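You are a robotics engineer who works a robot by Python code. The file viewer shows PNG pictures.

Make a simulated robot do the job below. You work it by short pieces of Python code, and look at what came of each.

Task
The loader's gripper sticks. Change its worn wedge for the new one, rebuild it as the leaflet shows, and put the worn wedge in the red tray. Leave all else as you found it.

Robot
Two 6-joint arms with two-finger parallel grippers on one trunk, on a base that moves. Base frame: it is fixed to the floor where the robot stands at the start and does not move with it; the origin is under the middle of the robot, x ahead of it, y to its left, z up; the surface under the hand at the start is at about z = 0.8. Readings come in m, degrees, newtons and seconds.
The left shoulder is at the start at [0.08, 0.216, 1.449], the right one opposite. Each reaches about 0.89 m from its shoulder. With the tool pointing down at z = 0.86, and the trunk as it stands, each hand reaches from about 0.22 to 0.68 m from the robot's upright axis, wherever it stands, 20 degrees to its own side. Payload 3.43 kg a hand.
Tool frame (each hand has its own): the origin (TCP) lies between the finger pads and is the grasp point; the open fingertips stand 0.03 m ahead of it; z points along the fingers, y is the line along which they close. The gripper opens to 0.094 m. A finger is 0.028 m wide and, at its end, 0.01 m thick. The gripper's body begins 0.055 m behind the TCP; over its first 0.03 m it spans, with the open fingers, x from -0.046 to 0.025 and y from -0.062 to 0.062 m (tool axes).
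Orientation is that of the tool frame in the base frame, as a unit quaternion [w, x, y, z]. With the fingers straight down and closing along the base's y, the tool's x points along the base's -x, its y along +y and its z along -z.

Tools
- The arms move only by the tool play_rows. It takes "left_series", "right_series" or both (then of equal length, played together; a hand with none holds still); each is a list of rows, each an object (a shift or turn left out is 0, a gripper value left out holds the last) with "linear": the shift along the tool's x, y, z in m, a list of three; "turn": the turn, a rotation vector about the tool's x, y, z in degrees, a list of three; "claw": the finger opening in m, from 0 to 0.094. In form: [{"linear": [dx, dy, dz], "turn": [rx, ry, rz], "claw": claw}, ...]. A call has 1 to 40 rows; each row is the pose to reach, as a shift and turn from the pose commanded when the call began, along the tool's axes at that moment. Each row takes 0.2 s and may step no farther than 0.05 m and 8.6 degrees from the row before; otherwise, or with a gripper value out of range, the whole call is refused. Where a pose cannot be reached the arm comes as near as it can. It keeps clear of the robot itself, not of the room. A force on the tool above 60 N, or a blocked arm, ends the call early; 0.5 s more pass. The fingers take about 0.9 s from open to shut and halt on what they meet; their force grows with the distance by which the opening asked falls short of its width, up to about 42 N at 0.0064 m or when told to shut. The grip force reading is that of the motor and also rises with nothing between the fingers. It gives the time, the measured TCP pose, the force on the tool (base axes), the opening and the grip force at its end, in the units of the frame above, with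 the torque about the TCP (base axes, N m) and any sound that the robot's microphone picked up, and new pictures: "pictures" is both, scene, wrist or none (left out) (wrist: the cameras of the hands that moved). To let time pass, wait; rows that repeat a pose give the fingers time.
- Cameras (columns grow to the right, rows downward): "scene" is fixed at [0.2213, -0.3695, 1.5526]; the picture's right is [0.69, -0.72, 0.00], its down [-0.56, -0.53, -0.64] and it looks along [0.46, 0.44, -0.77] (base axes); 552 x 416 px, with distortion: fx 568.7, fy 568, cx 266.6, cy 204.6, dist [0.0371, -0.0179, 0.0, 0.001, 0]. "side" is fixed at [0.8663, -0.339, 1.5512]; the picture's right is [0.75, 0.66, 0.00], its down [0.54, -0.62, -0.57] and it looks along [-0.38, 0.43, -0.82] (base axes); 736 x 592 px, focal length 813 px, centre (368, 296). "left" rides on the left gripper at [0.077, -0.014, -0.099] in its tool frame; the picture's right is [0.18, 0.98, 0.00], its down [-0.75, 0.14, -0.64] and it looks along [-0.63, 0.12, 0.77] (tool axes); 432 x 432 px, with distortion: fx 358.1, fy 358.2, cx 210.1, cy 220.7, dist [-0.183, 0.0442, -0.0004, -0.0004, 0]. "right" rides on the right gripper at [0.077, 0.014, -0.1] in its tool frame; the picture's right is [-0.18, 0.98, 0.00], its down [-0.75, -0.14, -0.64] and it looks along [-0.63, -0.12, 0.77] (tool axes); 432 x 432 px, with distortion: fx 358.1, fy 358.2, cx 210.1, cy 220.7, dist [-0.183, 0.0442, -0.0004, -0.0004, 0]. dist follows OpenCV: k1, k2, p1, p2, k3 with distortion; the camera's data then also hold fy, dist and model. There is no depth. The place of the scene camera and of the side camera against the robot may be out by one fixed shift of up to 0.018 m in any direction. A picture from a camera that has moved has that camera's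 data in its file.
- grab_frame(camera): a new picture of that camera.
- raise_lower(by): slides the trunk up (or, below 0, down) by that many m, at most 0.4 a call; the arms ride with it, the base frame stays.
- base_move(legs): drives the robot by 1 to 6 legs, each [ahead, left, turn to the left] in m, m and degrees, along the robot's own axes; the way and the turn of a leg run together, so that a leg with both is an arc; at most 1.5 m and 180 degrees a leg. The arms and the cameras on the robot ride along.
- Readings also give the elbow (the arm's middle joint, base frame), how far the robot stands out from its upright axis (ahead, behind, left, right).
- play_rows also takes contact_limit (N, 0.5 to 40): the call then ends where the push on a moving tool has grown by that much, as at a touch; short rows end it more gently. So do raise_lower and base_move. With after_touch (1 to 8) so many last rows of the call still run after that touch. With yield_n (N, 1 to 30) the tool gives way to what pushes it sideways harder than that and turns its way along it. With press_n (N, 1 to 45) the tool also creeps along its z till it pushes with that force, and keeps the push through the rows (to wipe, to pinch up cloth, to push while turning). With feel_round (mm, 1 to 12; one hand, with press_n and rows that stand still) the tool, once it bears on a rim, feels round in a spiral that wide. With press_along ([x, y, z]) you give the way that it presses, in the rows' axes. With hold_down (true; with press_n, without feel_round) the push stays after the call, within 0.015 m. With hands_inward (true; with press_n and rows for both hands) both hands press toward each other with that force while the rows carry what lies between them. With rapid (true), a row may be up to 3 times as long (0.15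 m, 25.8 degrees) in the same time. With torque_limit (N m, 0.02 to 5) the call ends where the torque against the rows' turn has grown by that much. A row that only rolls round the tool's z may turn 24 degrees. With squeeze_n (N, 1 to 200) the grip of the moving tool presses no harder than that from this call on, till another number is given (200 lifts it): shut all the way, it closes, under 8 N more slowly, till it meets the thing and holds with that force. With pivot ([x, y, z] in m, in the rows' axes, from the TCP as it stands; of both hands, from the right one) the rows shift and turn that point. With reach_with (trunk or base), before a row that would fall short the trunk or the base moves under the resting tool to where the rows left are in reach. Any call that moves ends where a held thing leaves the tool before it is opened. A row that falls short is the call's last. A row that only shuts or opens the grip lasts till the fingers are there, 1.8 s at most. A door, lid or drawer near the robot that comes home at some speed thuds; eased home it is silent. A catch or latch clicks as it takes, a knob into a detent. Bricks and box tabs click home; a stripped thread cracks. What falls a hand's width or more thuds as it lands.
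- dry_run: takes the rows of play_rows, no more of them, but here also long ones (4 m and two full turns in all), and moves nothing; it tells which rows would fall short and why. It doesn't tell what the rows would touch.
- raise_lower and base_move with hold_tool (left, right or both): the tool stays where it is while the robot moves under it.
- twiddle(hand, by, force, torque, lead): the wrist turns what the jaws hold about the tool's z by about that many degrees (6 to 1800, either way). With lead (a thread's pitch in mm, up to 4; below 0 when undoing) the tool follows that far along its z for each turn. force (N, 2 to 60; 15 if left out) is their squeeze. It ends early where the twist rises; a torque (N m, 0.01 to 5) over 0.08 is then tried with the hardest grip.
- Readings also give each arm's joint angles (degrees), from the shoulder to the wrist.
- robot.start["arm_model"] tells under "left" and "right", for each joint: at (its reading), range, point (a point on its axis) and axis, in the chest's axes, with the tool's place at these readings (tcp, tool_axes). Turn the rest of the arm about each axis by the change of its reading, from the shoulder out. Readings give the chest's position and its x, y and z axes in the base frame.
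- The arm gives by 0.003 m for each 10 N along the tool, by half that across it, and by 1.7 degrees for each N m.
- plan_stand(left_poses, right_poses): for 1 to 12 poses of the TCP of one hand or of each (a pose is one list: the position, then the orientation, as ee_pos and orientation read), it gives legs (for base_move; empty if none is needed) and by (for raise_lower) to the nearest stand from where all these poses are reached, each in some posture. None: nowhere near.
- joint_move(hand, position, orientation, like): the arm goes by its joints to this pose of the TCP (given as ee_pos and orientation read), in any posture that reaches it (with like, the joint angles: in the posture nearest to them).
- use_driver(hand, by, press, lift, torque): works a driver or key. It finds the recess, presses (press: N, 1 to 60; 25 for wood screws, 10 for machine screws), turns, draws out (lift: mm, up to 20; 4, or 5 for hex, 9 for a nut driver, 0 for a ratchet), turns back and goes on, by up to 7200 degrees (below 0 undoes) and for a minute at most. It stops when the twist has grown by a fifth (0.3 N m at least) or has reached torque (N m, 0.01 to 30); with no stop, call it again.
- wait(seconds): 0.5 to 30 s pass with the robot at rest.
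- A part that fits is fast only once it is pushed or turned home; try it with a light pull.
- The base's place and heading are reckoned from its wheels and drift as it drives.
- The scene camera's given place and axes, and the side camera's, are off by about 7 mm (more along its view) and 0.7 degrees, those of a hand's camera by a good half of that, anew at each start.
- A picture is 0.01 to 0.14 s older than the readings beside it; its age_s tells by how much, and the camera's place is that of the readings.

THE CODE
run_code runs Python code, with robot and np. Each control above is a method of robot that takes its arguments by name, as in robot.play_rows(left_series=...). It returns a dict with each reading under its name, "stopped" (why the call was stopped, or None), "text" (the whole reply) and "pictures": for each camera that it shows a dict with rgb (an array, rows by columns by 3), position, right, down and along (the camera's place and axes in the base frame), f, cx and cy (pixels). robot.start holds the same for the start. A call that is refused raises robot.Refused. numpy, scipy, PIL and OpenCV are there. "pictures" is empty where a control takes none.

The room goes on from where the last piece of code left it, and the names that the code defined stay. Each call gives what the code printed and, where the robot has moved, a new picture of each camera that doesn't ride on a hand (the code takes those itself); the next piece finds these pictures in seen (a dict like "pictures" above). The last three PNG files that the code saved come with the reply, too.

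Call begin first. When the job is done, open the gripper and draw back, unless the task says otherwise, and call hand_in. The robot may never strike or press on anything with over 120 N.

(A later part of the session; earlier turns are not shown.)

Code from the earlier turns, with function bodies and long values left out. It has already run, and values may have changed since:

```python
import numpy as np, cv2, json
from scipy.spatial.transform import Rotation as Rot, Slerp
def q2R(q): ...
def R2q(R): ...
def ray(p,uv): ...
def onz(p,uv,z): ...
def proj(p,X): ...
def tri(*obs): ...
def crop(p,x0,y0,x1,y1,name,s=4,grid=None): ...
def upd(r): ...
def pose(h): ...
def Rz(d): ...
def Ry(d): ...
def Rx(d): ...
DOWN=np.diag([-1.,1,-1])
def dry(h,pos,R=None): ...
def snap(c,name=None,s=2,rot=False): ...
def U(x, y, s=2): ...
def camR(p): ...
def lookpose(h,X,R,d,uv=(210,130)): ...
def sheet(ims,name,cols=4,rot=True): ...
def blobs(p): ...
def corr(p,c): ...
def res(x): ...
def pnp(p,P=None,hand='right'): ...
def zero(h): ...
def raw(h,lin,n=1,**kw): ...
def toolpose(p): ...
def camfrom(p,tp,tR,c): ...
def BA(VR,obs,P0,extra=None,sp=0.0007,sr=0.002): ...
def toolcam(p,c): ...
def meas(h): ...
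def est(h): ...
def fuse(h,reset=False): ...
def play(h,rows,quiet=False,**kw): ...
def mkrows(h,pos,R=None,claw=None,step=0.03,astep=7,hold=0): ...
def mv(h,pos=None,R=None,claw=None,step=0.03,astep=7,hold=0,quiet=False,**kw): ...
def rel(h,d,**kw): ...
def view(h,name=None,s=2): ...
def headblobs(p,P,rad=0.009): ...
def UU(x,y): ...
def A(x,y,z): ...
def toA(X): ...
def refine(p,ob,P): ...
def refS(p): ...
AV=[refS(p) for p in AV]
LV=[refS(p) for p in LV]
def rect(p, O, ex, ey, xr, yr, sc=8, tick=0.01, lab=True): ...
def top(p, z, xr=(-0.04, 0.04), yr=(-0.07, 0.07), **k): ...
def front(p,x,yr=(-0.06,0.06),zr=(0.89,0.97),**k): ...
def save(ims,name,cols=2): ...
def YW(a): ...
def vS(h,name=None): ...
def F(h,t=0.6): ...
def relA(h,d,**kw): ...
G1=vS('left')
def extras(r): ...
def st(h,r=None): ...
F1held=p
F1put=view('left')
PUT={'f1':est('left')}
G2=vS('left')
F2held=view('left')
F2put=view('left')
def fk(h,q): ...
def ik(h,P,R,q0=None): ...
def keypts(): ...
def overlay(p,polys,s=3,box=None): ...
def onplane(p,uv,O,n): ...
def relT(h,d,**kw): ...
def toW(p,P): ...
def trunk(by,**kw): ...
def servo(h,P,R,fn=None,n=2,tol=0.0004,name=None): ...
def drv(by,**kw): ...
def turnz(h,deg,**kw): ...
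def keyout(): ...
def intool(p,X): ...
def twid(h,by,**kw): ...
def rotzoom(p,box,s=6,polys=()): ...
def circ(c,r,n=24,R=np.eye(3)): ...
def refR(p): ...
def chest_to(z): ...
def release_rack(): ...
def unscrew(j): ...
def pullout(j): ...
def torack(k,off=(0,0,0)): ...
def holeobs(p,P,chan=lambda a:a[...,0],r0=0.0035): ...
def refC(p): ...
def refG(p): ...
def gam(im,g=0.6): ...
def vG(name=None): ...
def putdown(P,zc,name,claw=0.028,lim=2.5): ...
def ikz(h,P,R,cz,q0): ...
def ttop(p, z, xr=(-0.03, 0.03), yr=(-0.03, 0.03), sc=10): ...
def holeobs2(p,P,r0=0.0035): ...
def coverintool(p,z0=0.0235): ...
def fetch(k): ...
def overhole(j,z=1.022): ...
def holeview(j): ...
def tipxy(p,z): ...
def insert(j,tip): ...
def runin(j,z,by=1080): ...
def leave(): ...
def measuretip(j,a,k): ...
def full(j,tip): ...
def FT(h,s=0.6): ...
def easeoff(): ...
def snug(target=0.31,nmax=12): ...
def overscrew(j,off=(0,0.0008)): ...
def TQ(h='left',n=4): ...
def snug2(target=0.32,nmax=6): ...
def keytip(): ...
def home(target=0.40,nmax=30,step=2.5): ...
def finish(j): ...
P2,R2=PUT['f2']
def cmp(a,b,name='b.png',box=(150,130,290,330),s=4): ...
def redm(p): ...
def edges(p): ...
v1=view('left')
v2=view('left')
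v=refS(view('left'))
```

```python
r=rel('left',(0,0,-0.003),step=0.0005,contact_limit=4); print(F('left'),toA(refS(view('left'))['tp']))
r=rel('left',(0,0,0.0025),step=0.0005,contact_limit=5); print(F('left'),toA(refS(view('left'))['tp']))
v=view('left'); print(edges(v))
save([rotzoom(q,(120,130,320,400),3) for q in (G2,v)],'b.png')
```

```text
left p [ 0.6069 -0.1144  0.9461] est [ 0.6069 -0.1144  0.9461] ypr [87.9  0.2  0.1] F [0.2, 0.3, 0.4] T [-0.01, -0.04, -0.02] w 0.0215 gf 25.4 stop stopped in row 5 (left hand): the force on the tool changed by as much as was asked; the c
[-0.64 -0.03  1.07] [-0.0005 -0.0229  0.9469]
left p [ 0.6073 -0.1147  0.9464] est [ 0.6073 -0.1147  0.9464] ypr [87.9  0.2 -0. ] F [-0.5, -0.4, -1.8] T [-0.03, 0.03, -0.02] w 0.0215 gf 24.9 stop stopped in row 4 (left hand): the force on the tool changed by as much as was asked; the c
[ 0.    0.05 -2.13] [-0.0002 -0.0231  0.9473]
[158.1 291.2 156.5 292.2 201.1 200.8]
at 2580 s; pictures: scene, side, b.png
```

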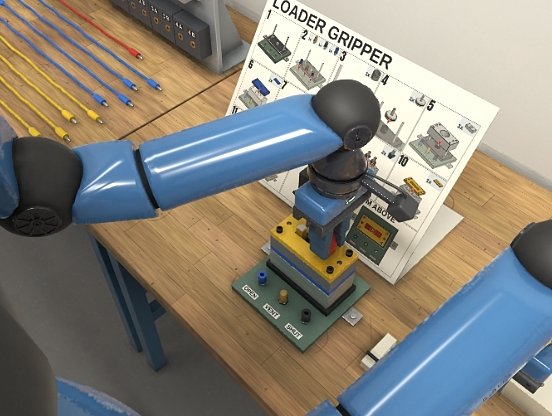

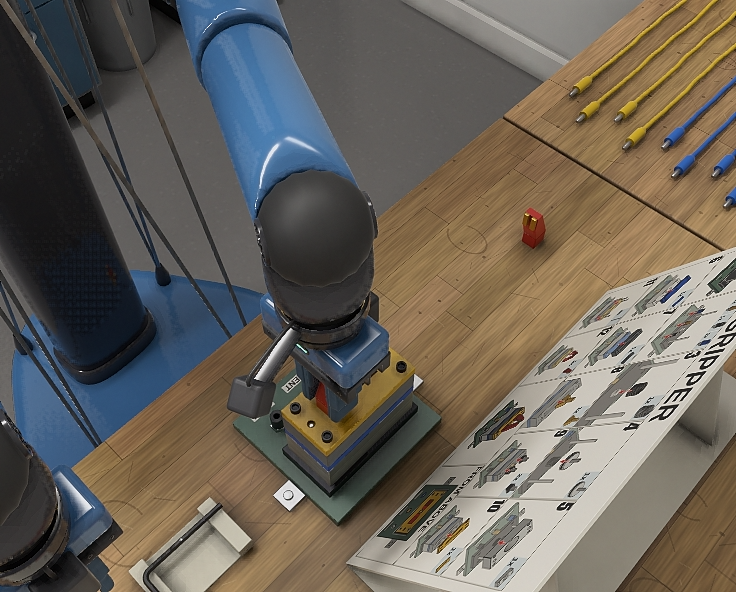

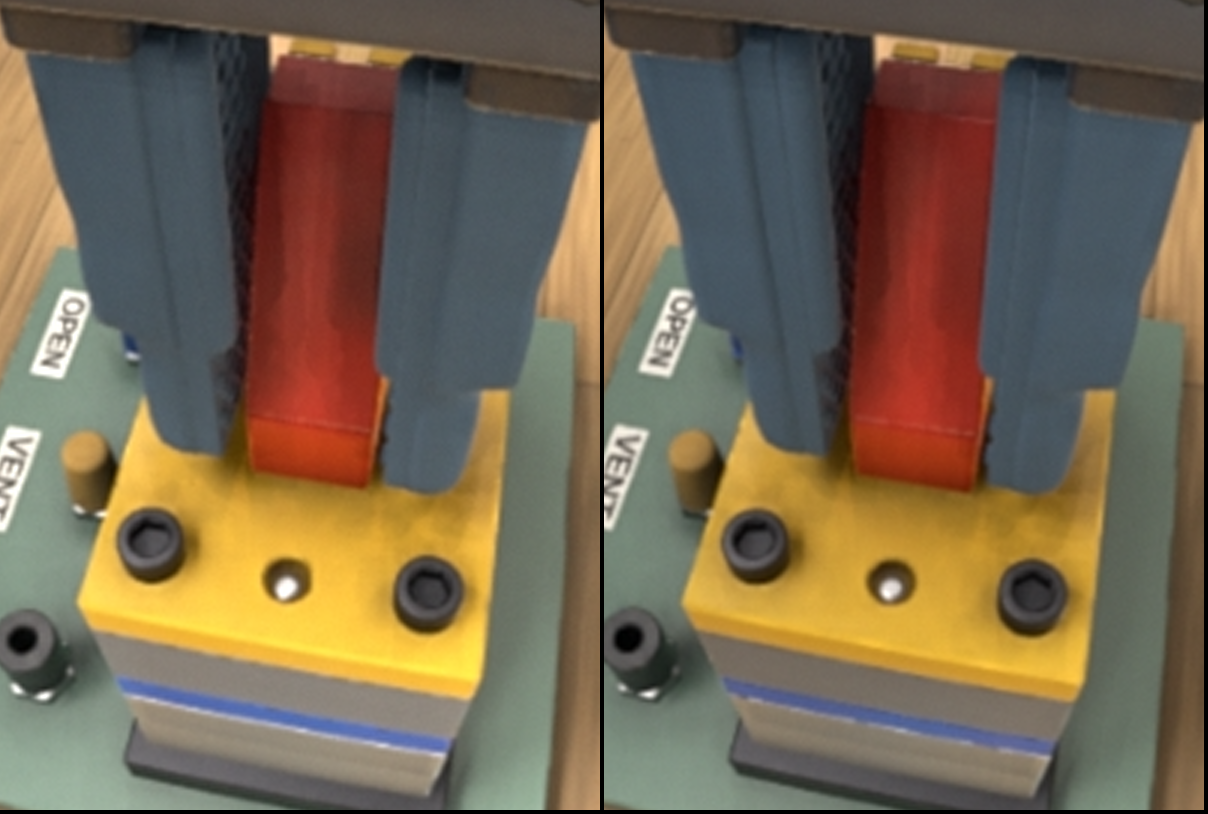

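```python
rel('left',(0,0,-0.0005),quiet=True)
mv('left',claw=0.04,hold=2,quiet=True)
r=rel('left',(0,0,0.058),step=0.006,contact_limit=4); assert not r['stopped']
P1,R1_=PUT['f1']
for P,R in [([0.60,0.06,1.0],YW(60)),([0.60,0.16,0.96],YW(0)),([P1[0],P1[1],0.93],R1_),([P1[0],P1[1],0.90],R1_)]:
    r=mv('left',P,R,quiet=True)
    assert not r['stopped'] and np.linalg.norm(pose('left')[0]-P)<0.005
r=mv('left',P1,R1_,step=0.005,contact_limit=3)
v=view('left'); cmp(F1put,v)
for q in (G1,F1held,F1put,v): print(edges(q))
```

```text
left p [ 0.6094 -0.1137  1.0029] est [ 0.6087 -0.1141  1.0034] ypr [87.9  0.2  0.1] F [-0.5, 1.0, 0.1] T [0.03, -0.02, 0.01] w 0.0403 gf 0.0 stop 
left p [0.6007 0.2396 0.8438] est [0.6005 0.2402 0.8428] ypr [-92.1   0.    0.2] F [0.0, 0.2, -0.4] T [0.0, 0.01, 0.03] w 0.0403 gf 0.1 stop 
[150.2 292.6 146.7 293.5 201.8 201.5]
[155.2 292.6 157.2 293.7 203.9 202.4]
[153.7 292.3 154.4 293.4 207.  202.7]
[156.3 293.2 157.2 294.3 208.1 204.3]
at 2595 s; pictures: scene, side, b.png
```

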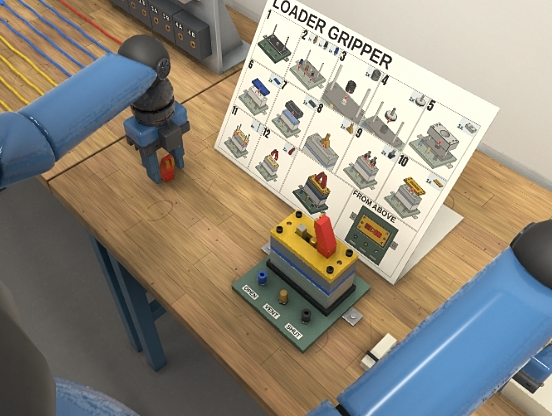

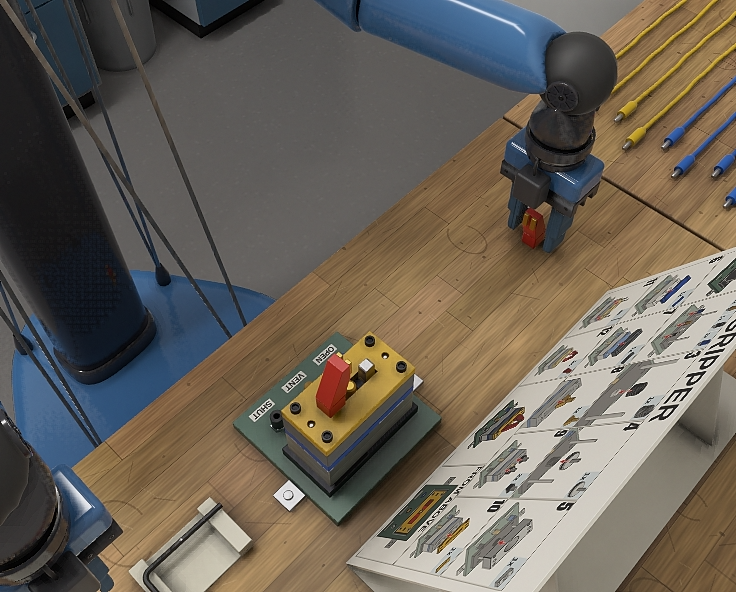

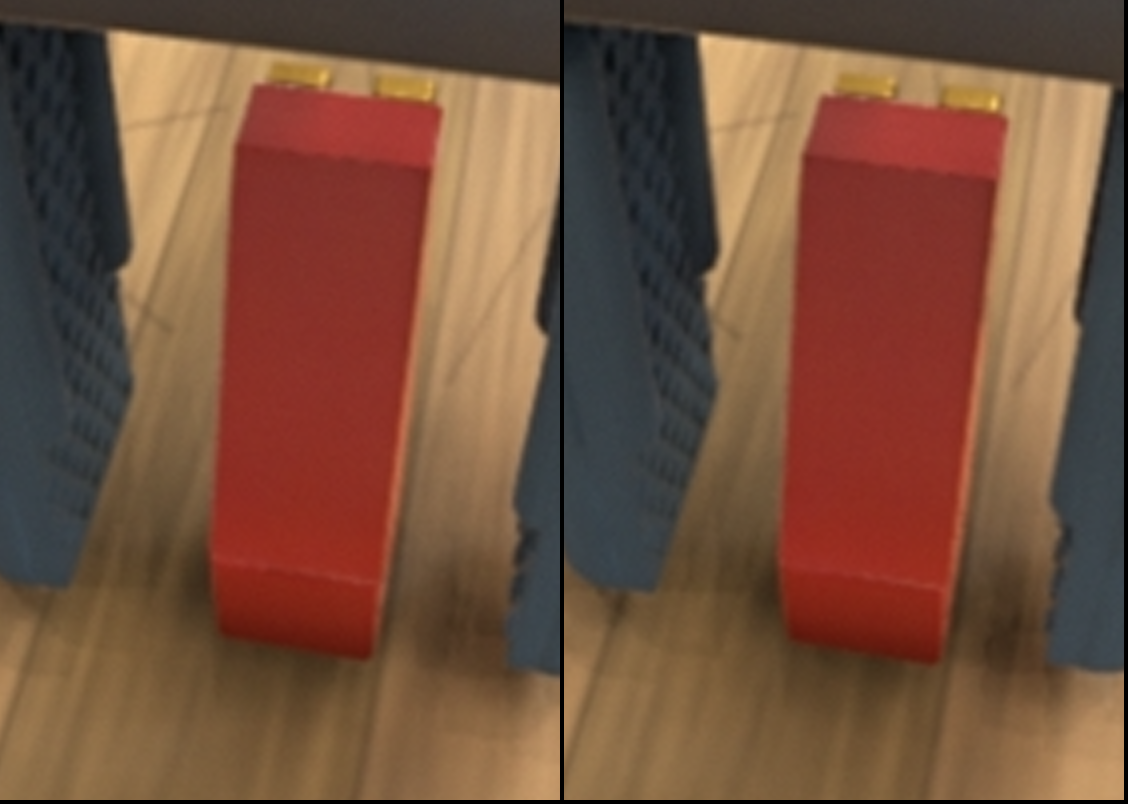

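```python
rel('left',(0,0,-0.0008),quiet=True)
mv('left',claw=0.0,hold=2,squeeze_n=30)
v1=view('left')
r=rel('left',(0,0,0.04),step=0.005,contact_limit=5)
mv('left',[0.60,0.12,0.975],quiet=True)
mv('left',A(0,0.07,0.975),YW(-90),step=0.02)
v2=view('left')
for q in (G1,F1held,v1,v2): print(edges(q))
save([rotzoom(q,(170,130,280,310),4) for q in (G1,v1,v2)],'b.png',cols=3)
```

```text
left p [0.5998 0.2392 0.8428] est [0.6004 0.24   0.8423] ypr [-92.1   0.    0.2] F [-0.08, 0.01, 0.43] T [0.02, 0.04, -0.01] w 0.0215 gf 25.1 stop 
left p [0.6007 0.2411 0.8812] est [0.6004 0.2401 0.8822] ypr [-92.1   0.    0.2] F [-1.0, -0.1, 0.1] T [0.02, 0.02, 0.01] w 0.0215 gf 25.2 stop 
left p [ 0.613  -0.0194  0.9752] est [ 0.6119 -0.02    0.975 ] ypr [-92.1   0.    0.2] F [1.2, -0.9, 0.4] T [0.01, 0.05, 0.01] w 0.0215 gf 24.5 stop 
[150.2 292.6 146.7 293.5 201.8 201.5]
[155.2 292.6 157.2 293.7 203.9 202.4]
[156.6 293.9 157.7 294.9 203.4 202.9]
[155.  293.2 148.7 294.3 203.4 202.8]
at 2605 s; pictures: scene, side, b.png
```

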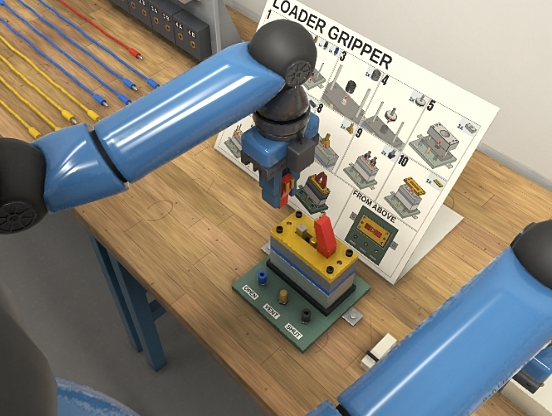

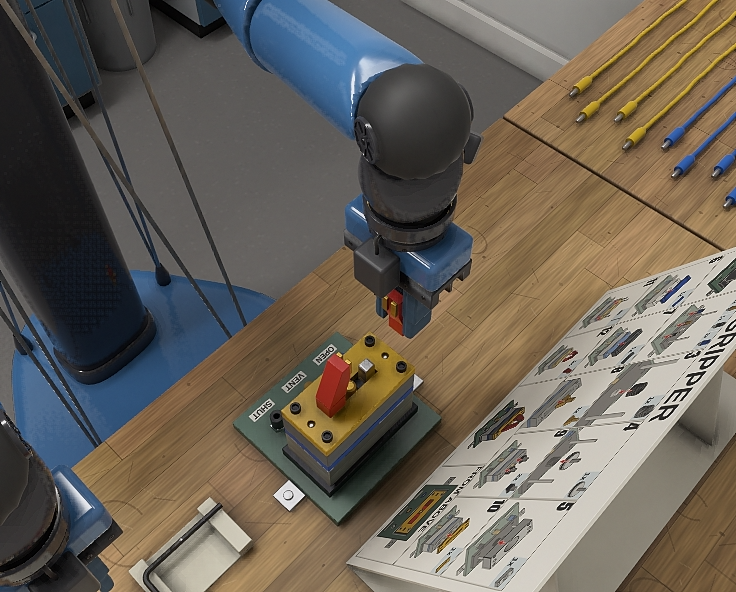

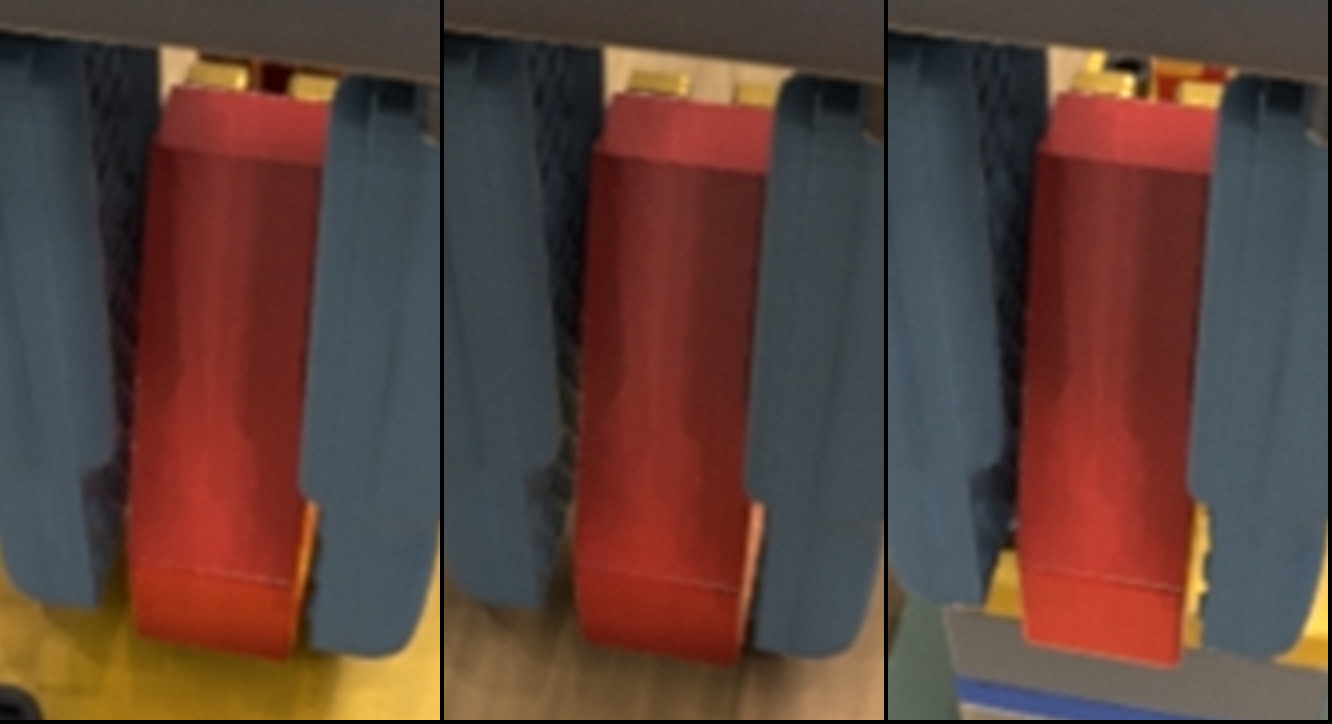

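```python
mv('left',A(0.0,0.026,0.975),YW(-90),step=0.01,quiet=True,contact_limit=4)
p=servo('left',A(-0.0001,0.0222,0.9645),YW(-90),n=3,tol=0.0003,name='a.png')
r=rel('left',(0,0,-0.017),step=0.001,contact_limit=3)
print(F('left'))
v=refS(view('left')); print(toA(v['tp']),edges(v))
save([rotzoom(q,(120,130,320,400),3) for q in (G1,v)],'b.png')
```

```text
servo err [0.2365 0.2505 0.4675] iters 1
left p [ 0.6083 -0.0678  0.947 ] est [ 0.6095 -0.068   0.9475] ypr [-92.1   0.    0.2] F [1.5, 1.2, -1.1] T [0.05, -0.08, 0.03] w 0.0215 gf 24.7 stop 
  >> ['heard: snap']
[ 0.99  0.8  -1.23]
[-0.0007  0.0212  0.948 ] [146.1 293.7 146.5 294.7 201.8 202.4]
at 2614 s; pictures: scene, side, a.png, b.png
```

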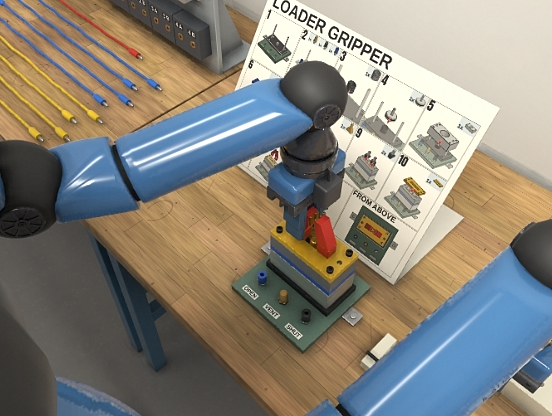

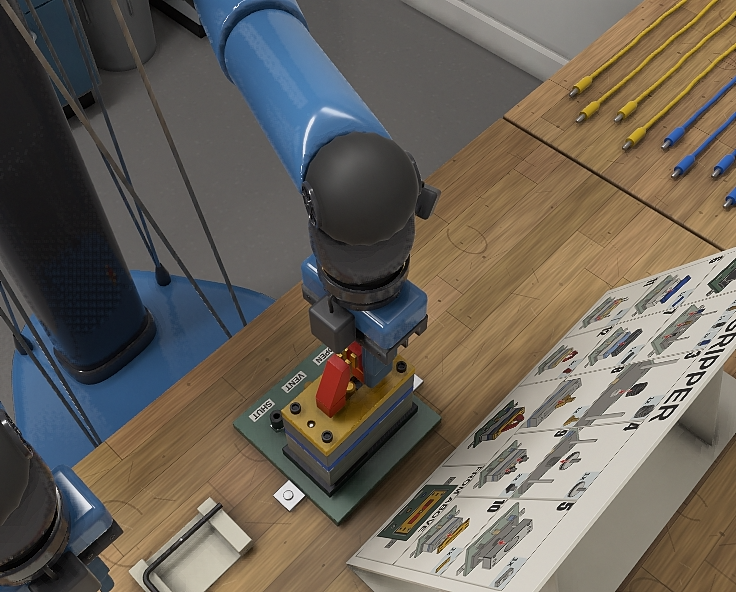

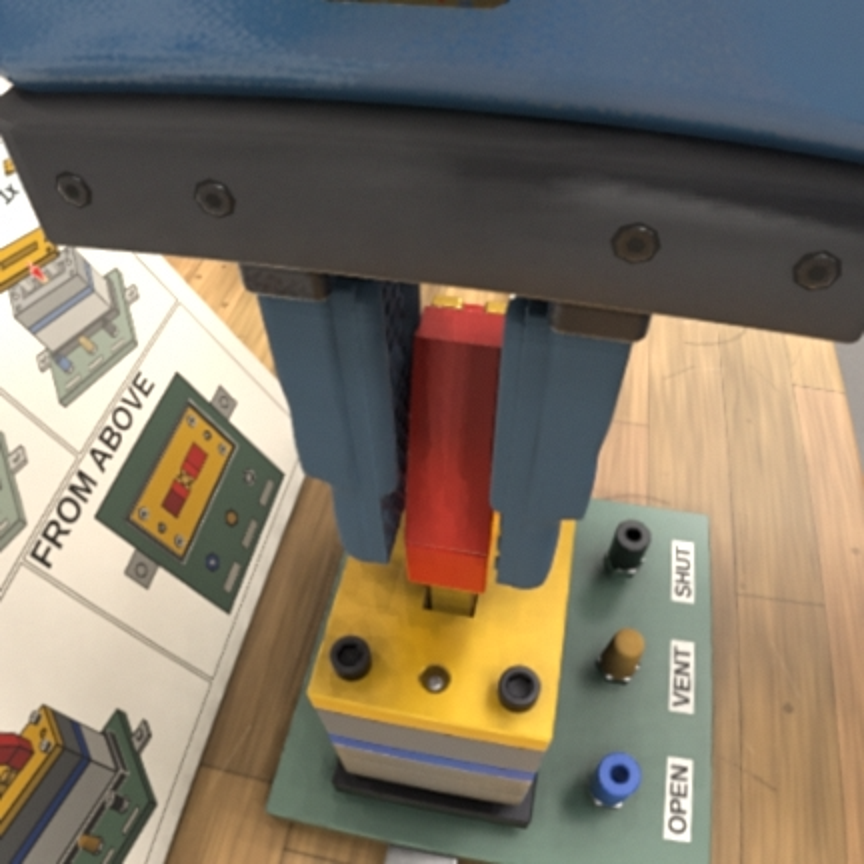

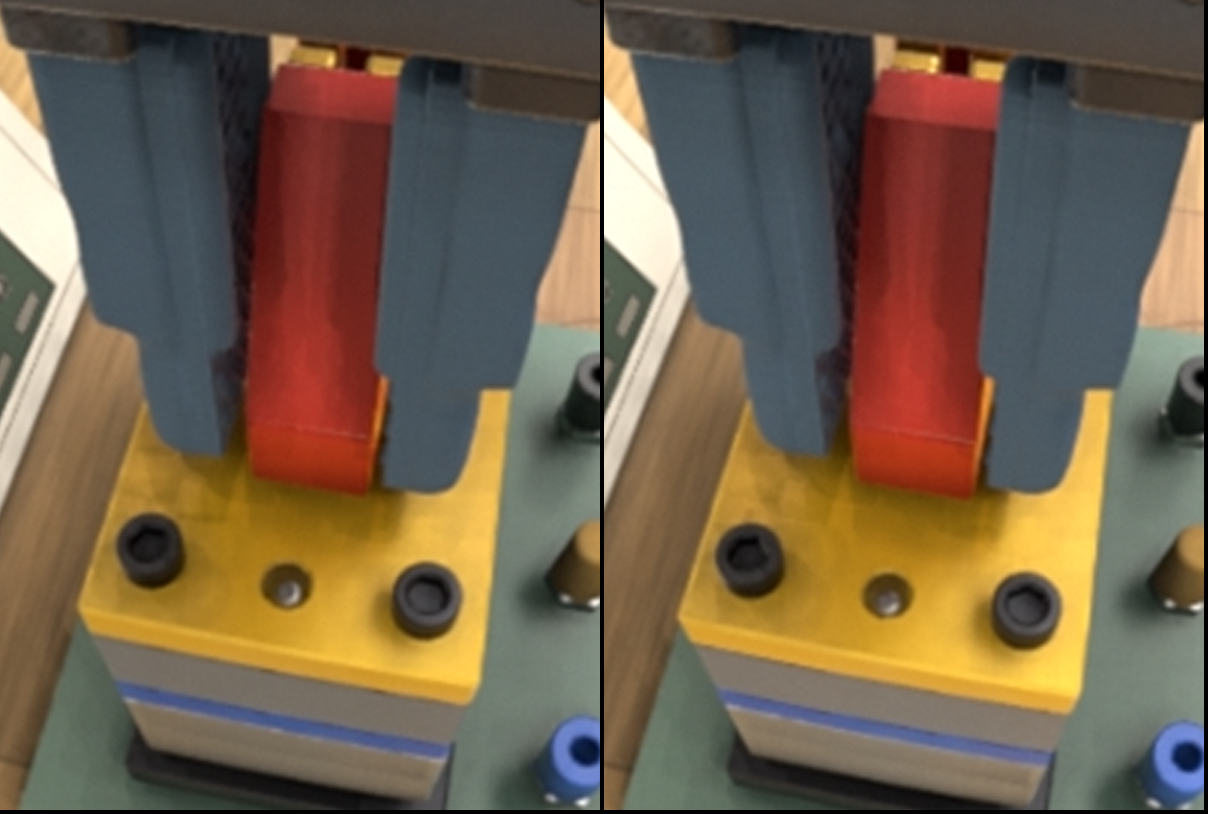

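```python
r=rel('left',(0.0005,0.0009,0),step=0.0005,contact_limit=4); print(F('left'),toA(refS(view('left'))['tp']))
r=rel('left',(0,0,-0.003),step=0.0005,contact_limit=4); print(F('left'),toA(refS(view('left'))['tp']))
r=rel('left',(0,0,0.0025),step=0.0005,contact_limit=5); print(F('left'),toA(refS(view('left'))['tp']))
v=view('left'); print(edges(v))
save([rotzoom(q,(120,130,320,400),3) for q in (G1,v)],'b.png')
```

```text
left p [ 0.6083 -0.0676  0.9469] est [ 0.6098 -0.0671  0.9474] ypr [-92.3   0.1   0.1] F [0.8, 1.2, -0.8] T [0.02, -0.01, 0.02] w 0.0215 gf 25.1 stop 
[ 0.17 -0.16 -1.57] [-0.0003  0.0215  0.9479]
left p [ 0.6108 -0.0681  0.948 ] est [ 0.6108 -0.0681  0.948 ] ypr [-92.3   0.1  -0.1] F [-0.5, -0.3, 0.1] T [-0.01, 0.03, 0.0] w 0.0215 gf 24.7 stop stopped in row 5 (left hand): the force on the tool changed by as much as was asked; the c
[-0.27 -0.81  0.8 ] [0.0002 0.0227 0.9479]
left p [ 0.6106 -0.0681  0.9473] est [ 0.6106 -0.0681  0.9473] ypr [-92.3   0.    0. ] F [0.7, 0.8, -2.9] T [-0.02, 0.0, 0.0] w 0.0215 gf 24.9 stop stopped in row 5 (left hand): the force on the tool changed by as much as was asked; the c
[ 0.21 -0.08 -2.  ] [0.0001 0.0222 0.9482]
[152.1 293.6 146.9 294.7 202.  202.4]
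at 2622 s; pictures: scene, side, b.png
```

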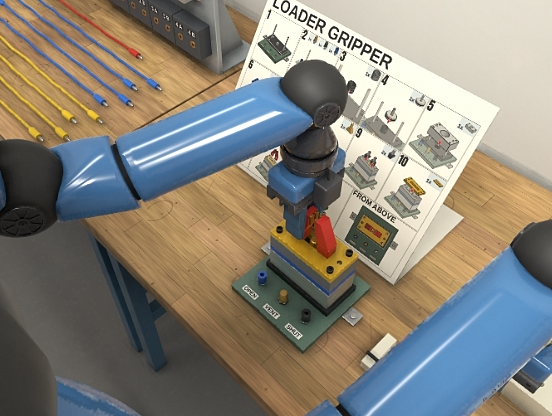

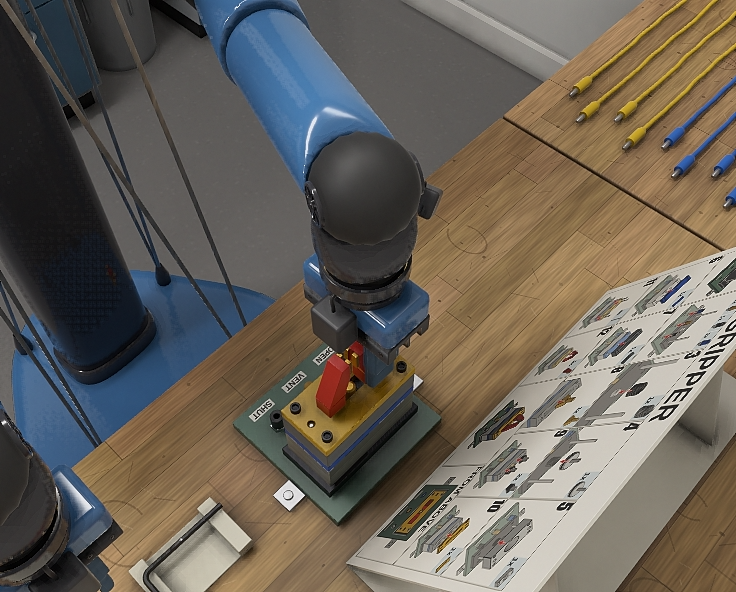

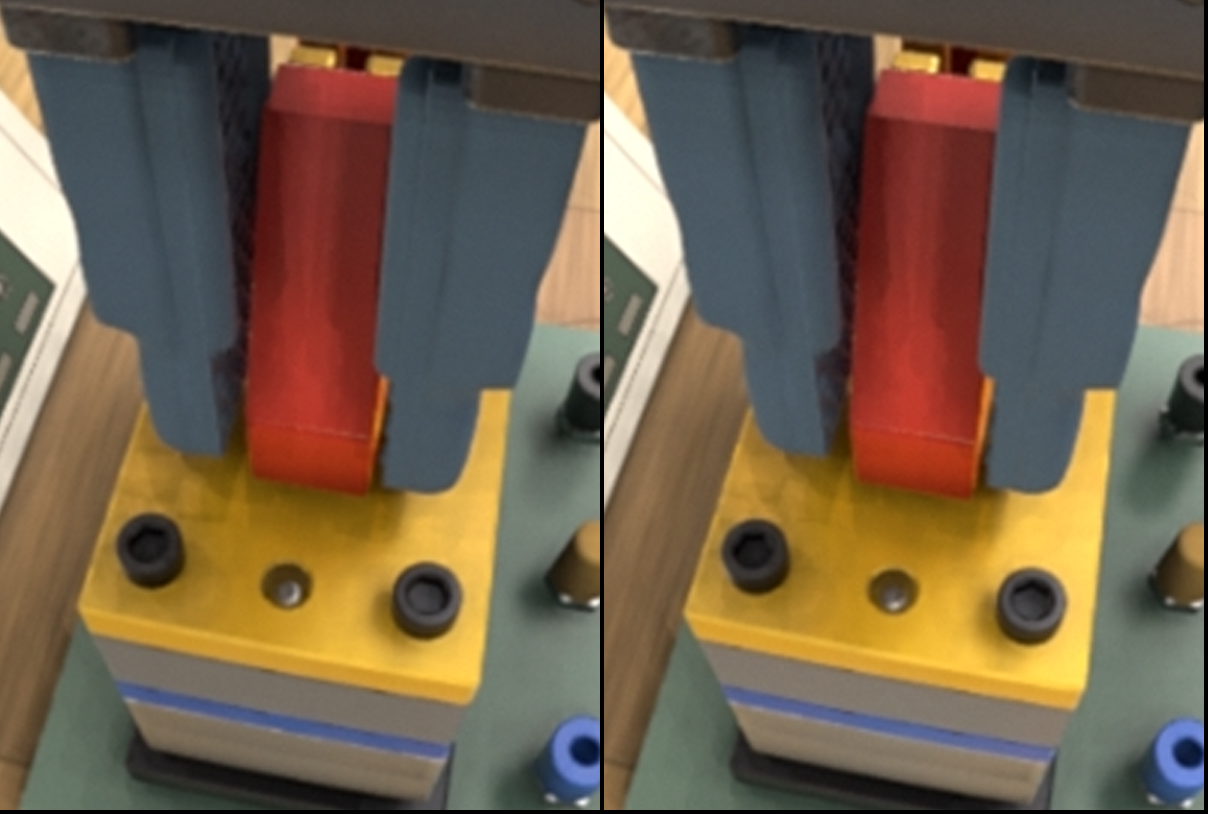

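```python
rel('left',(0,0,-0.0005),quiet=True)
mv('left',claw=0.04,hold=2,quiet=True)
r=rel('left',(0,0,0.058),step=0.006,contact_limit=4); assert not r['stopped']
for nm,L in (('AV',AV),('LV',LV)):
    for i,q in (L.items() if isinstance(L,dict) else enumerate(L)):
        print(nm,i,q['hand'],toA(q['tp']),Rot.from_matrix(q['tR']@DOWN.T).as_euler('ZYX',degrees=True).round(1))
L=list(AV.values()) if isinstance(AV,dict) else AV
save([rotzoom(q,(0,0,432,432),1) for q in L],'a.png',cols=4)
L=list(LV.values()) if isinstance(LV,dict) else LV
save([rotzoom(q,(0,0,432,432),1) for q in L],'b.png',cols=4)
```

```text
left p [ 0.6089 -0.067   1.0066] est [ 0.6102 -0.0678  1.0055] ypr [-92.3   0.    0. ] F [-0.5, -0.4, -0.1] T [0.0, -0.01, 0.02] w 0.0402 gf 0.0 stop 
AV 0 right [-0.0089  0.0051  1.0154] [0.1 0.  0.3]
AV 1 right [-0.0031 -0.0096  1.0154] [44.8 -0.1  0. ]
AV 2 right [ 0.013  -0.018   1.0147] [90.   0.  -0.1]
AV 3 right [0.0107 0.0204 1.0162] [90.   0.  -0.1]
AV 4 right [0.0406 0.0066 1.0154] [ 0.   0.  -0.1]
AV 5 right [-0.0048  0.0202  1.0149] [-45.   -0.2  -0. ]
AV 6 right [0.0098 0.0313 1.0141] [-89.8  -0.2   0. ]
LV 0 left [-0.0172  0.2453  1.0054] [-0.3 -0.5  0.1]
LV 1 left [-0.0082  0.0079  1.0181] [ 0.3  0.3 -0.2]
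LV 2 left [-0.0268  0.0051  1.0229] [ 0.2 -0.4 -0.2]
LV 3 left [-0.0203  0.0285  1.0165] [ -0.3 -14.7   0.1]
LV 4 left [-0.0034 -0.0107  1.0159] [45.   0.1  0.3]
LV 5 left [ 0.0111 -0.0206  1.015 ] [90.  -0.   0.2]
LV 6 left [ 0.0021 -0.0301  1.0155] [ 0.1 -0.2  0. ]
LV 7 left [-0.0042  0.0194  1.0152] [-44.9   0.   -0.2]
LV 8 left [0.0099 0.0296 1.0162] [-90.    0.2  -0. ]
LV 9 left [-0.0123  0.081   1.0159] [-90.    0.    0.1]
LV 10 left [-0.0319  0.0888  0.9609] [-90.    0.    0.1]
at 2626 s; pictures: scene, side, a.png, b.png
```

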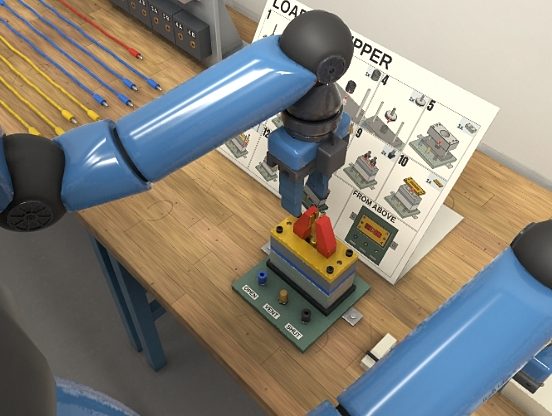

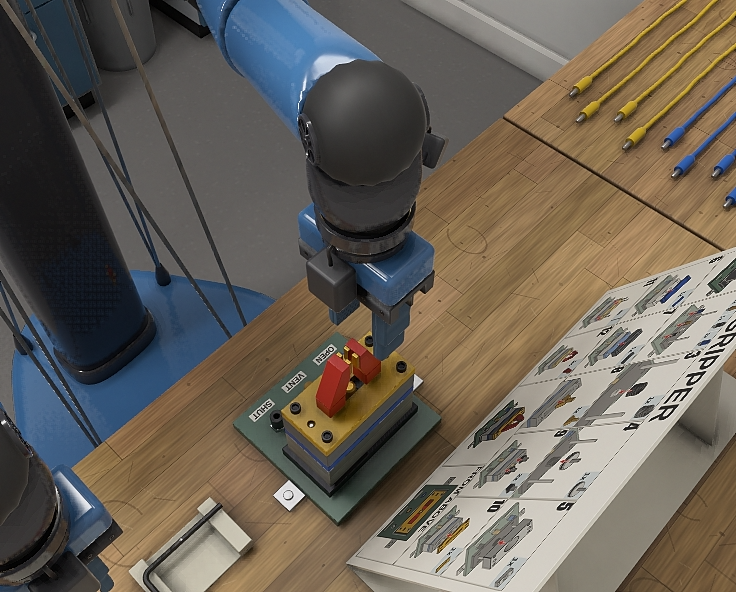

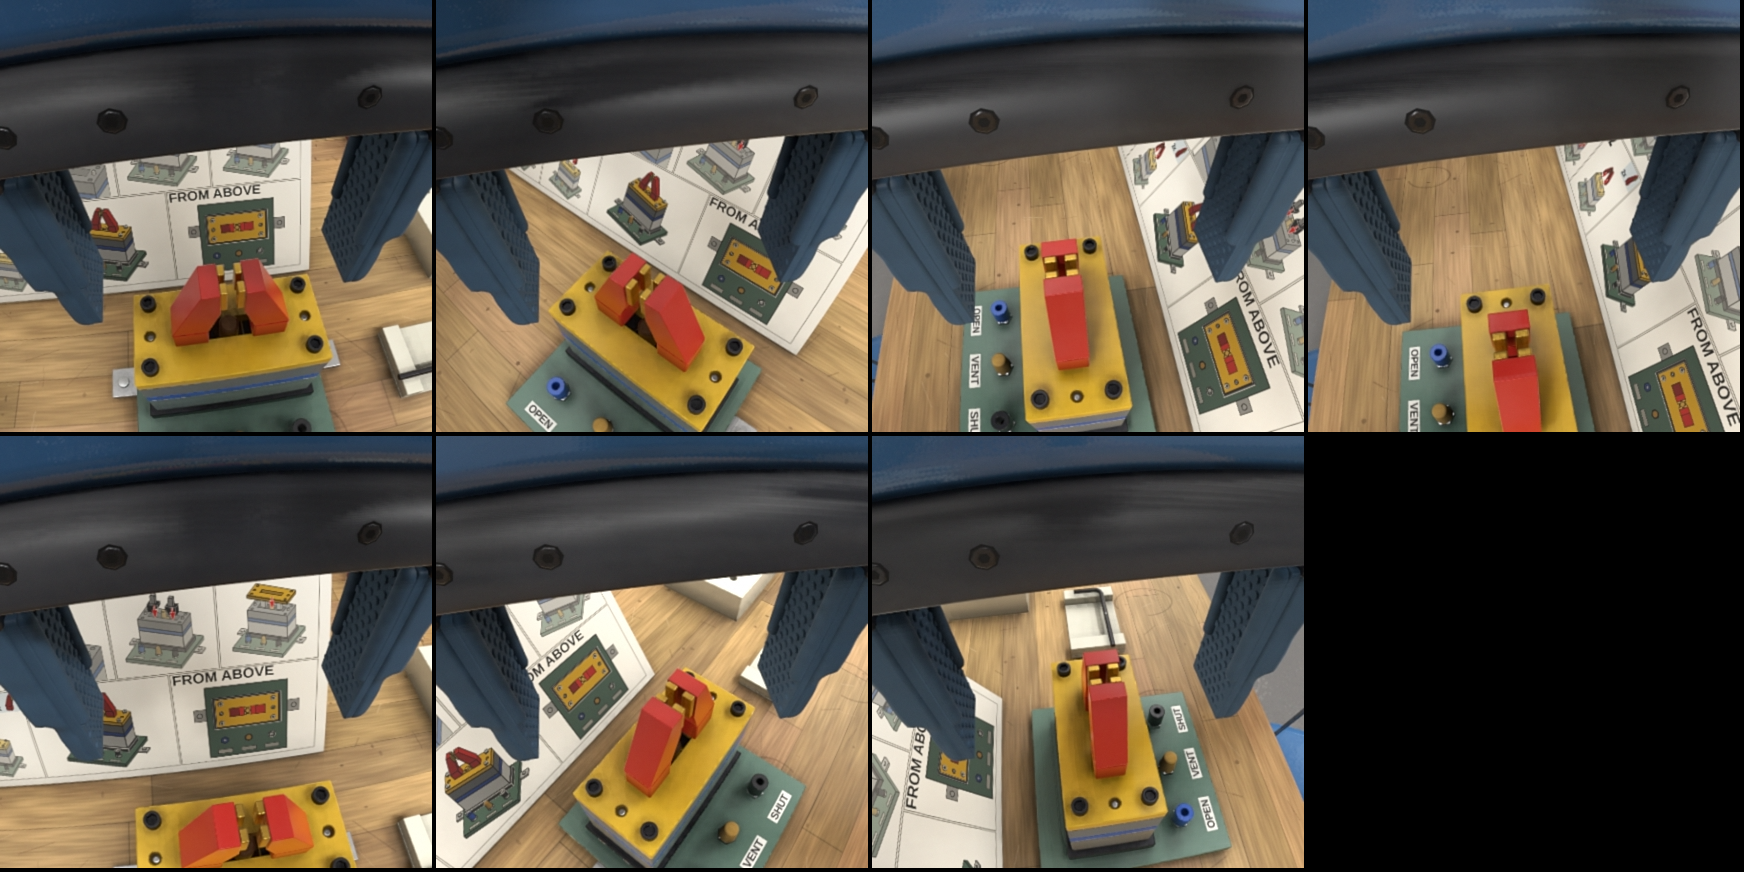

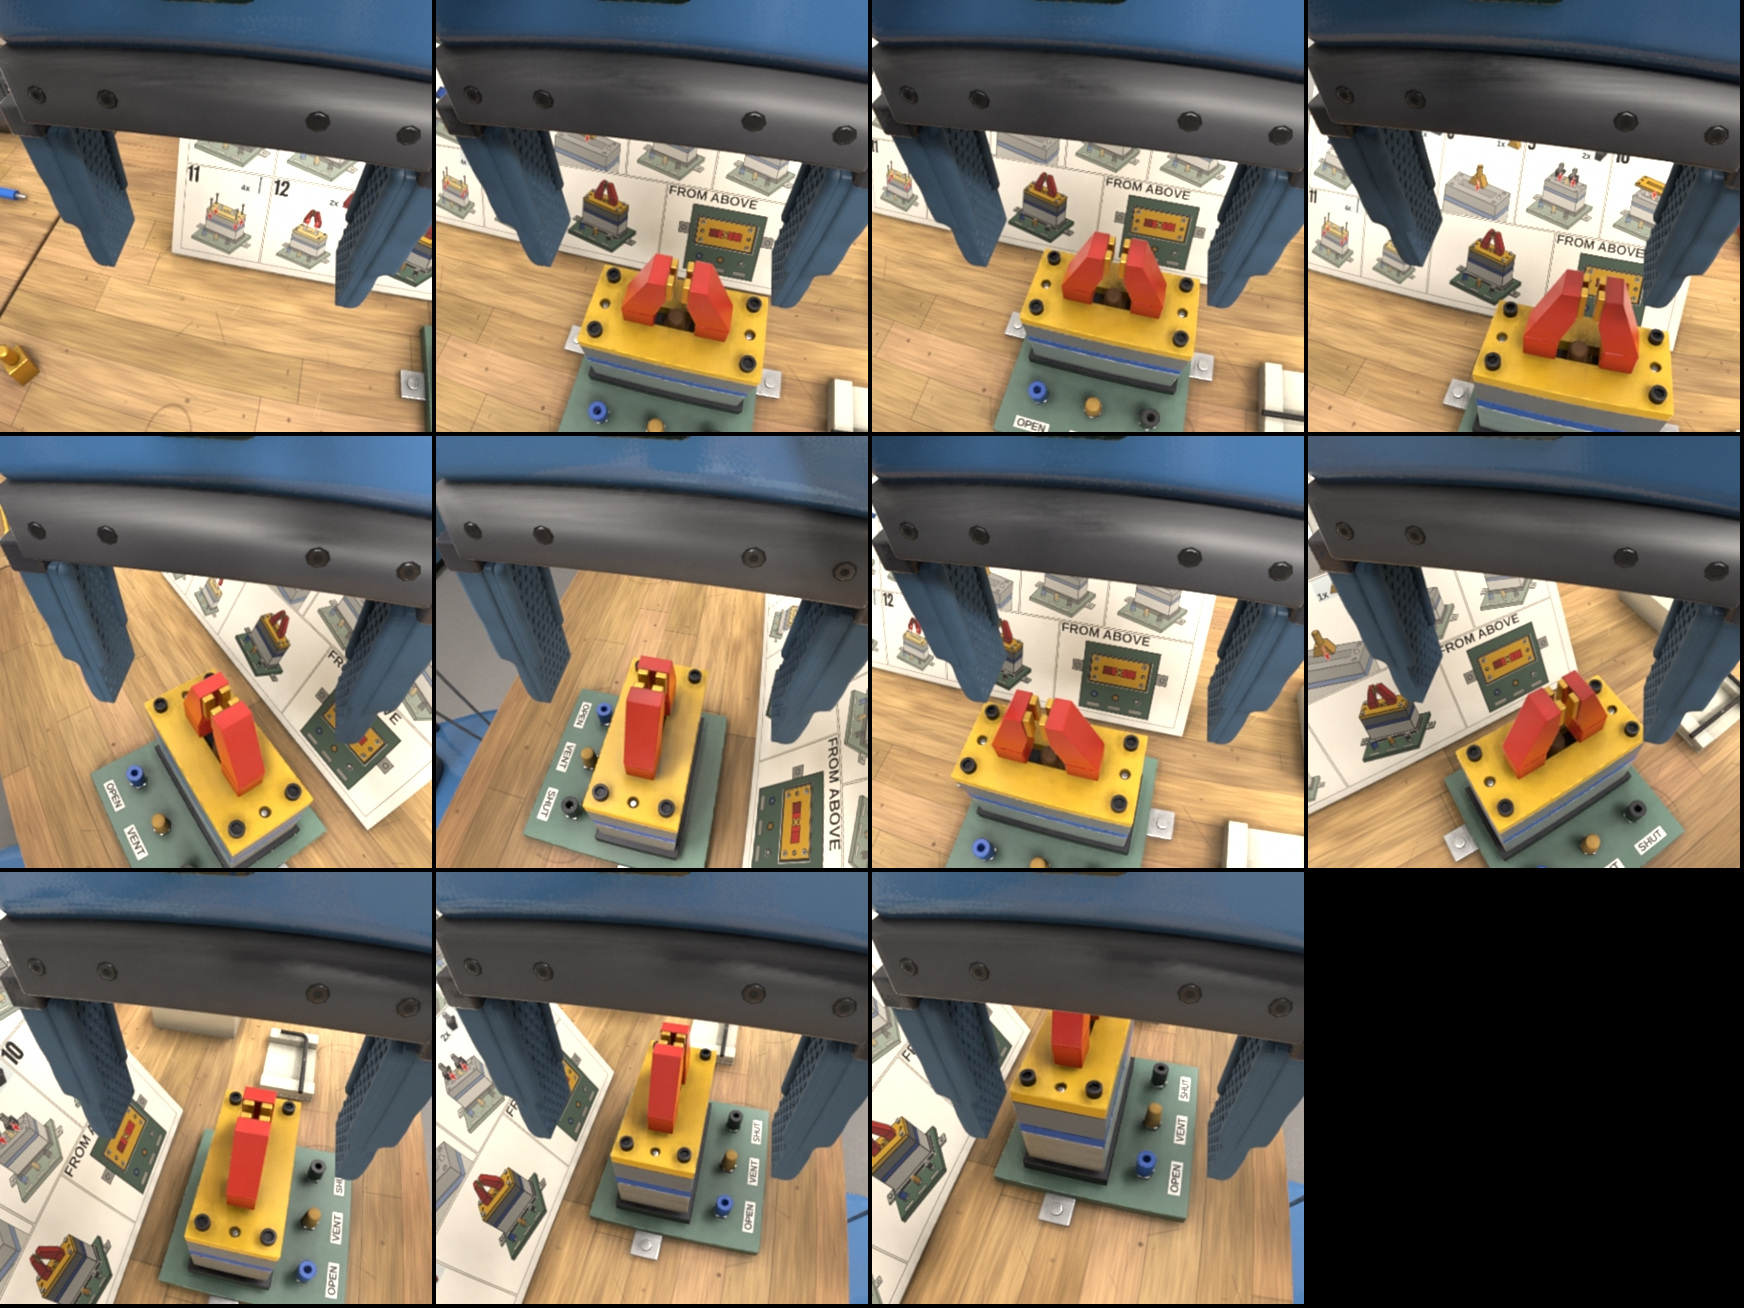

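```python
mv('left',A(0.005,0.03,1.016),YW(-60),claw=0.094,quiet=True)
res=[]
for i in (7,6,3):
    r=mv('left',LV[i]['tp'],LV[i]['tR'],quiet=True,step=0.015); assert not r['stopped']
    v=refS(view('left')); res.append((refS(LV[i]),v))
save([front(q,-0.01,yr=(-0.06,0.06),zr=(0.88,0.975),sc=6) for pr in res[1:] for q in pr],'a.png')
save([rotzoom(q,(120,200,400,432),3) for q in res[2]],'b.png')
```

```text
at 2634 s; pictures: scene, side, a.png, b.png
```

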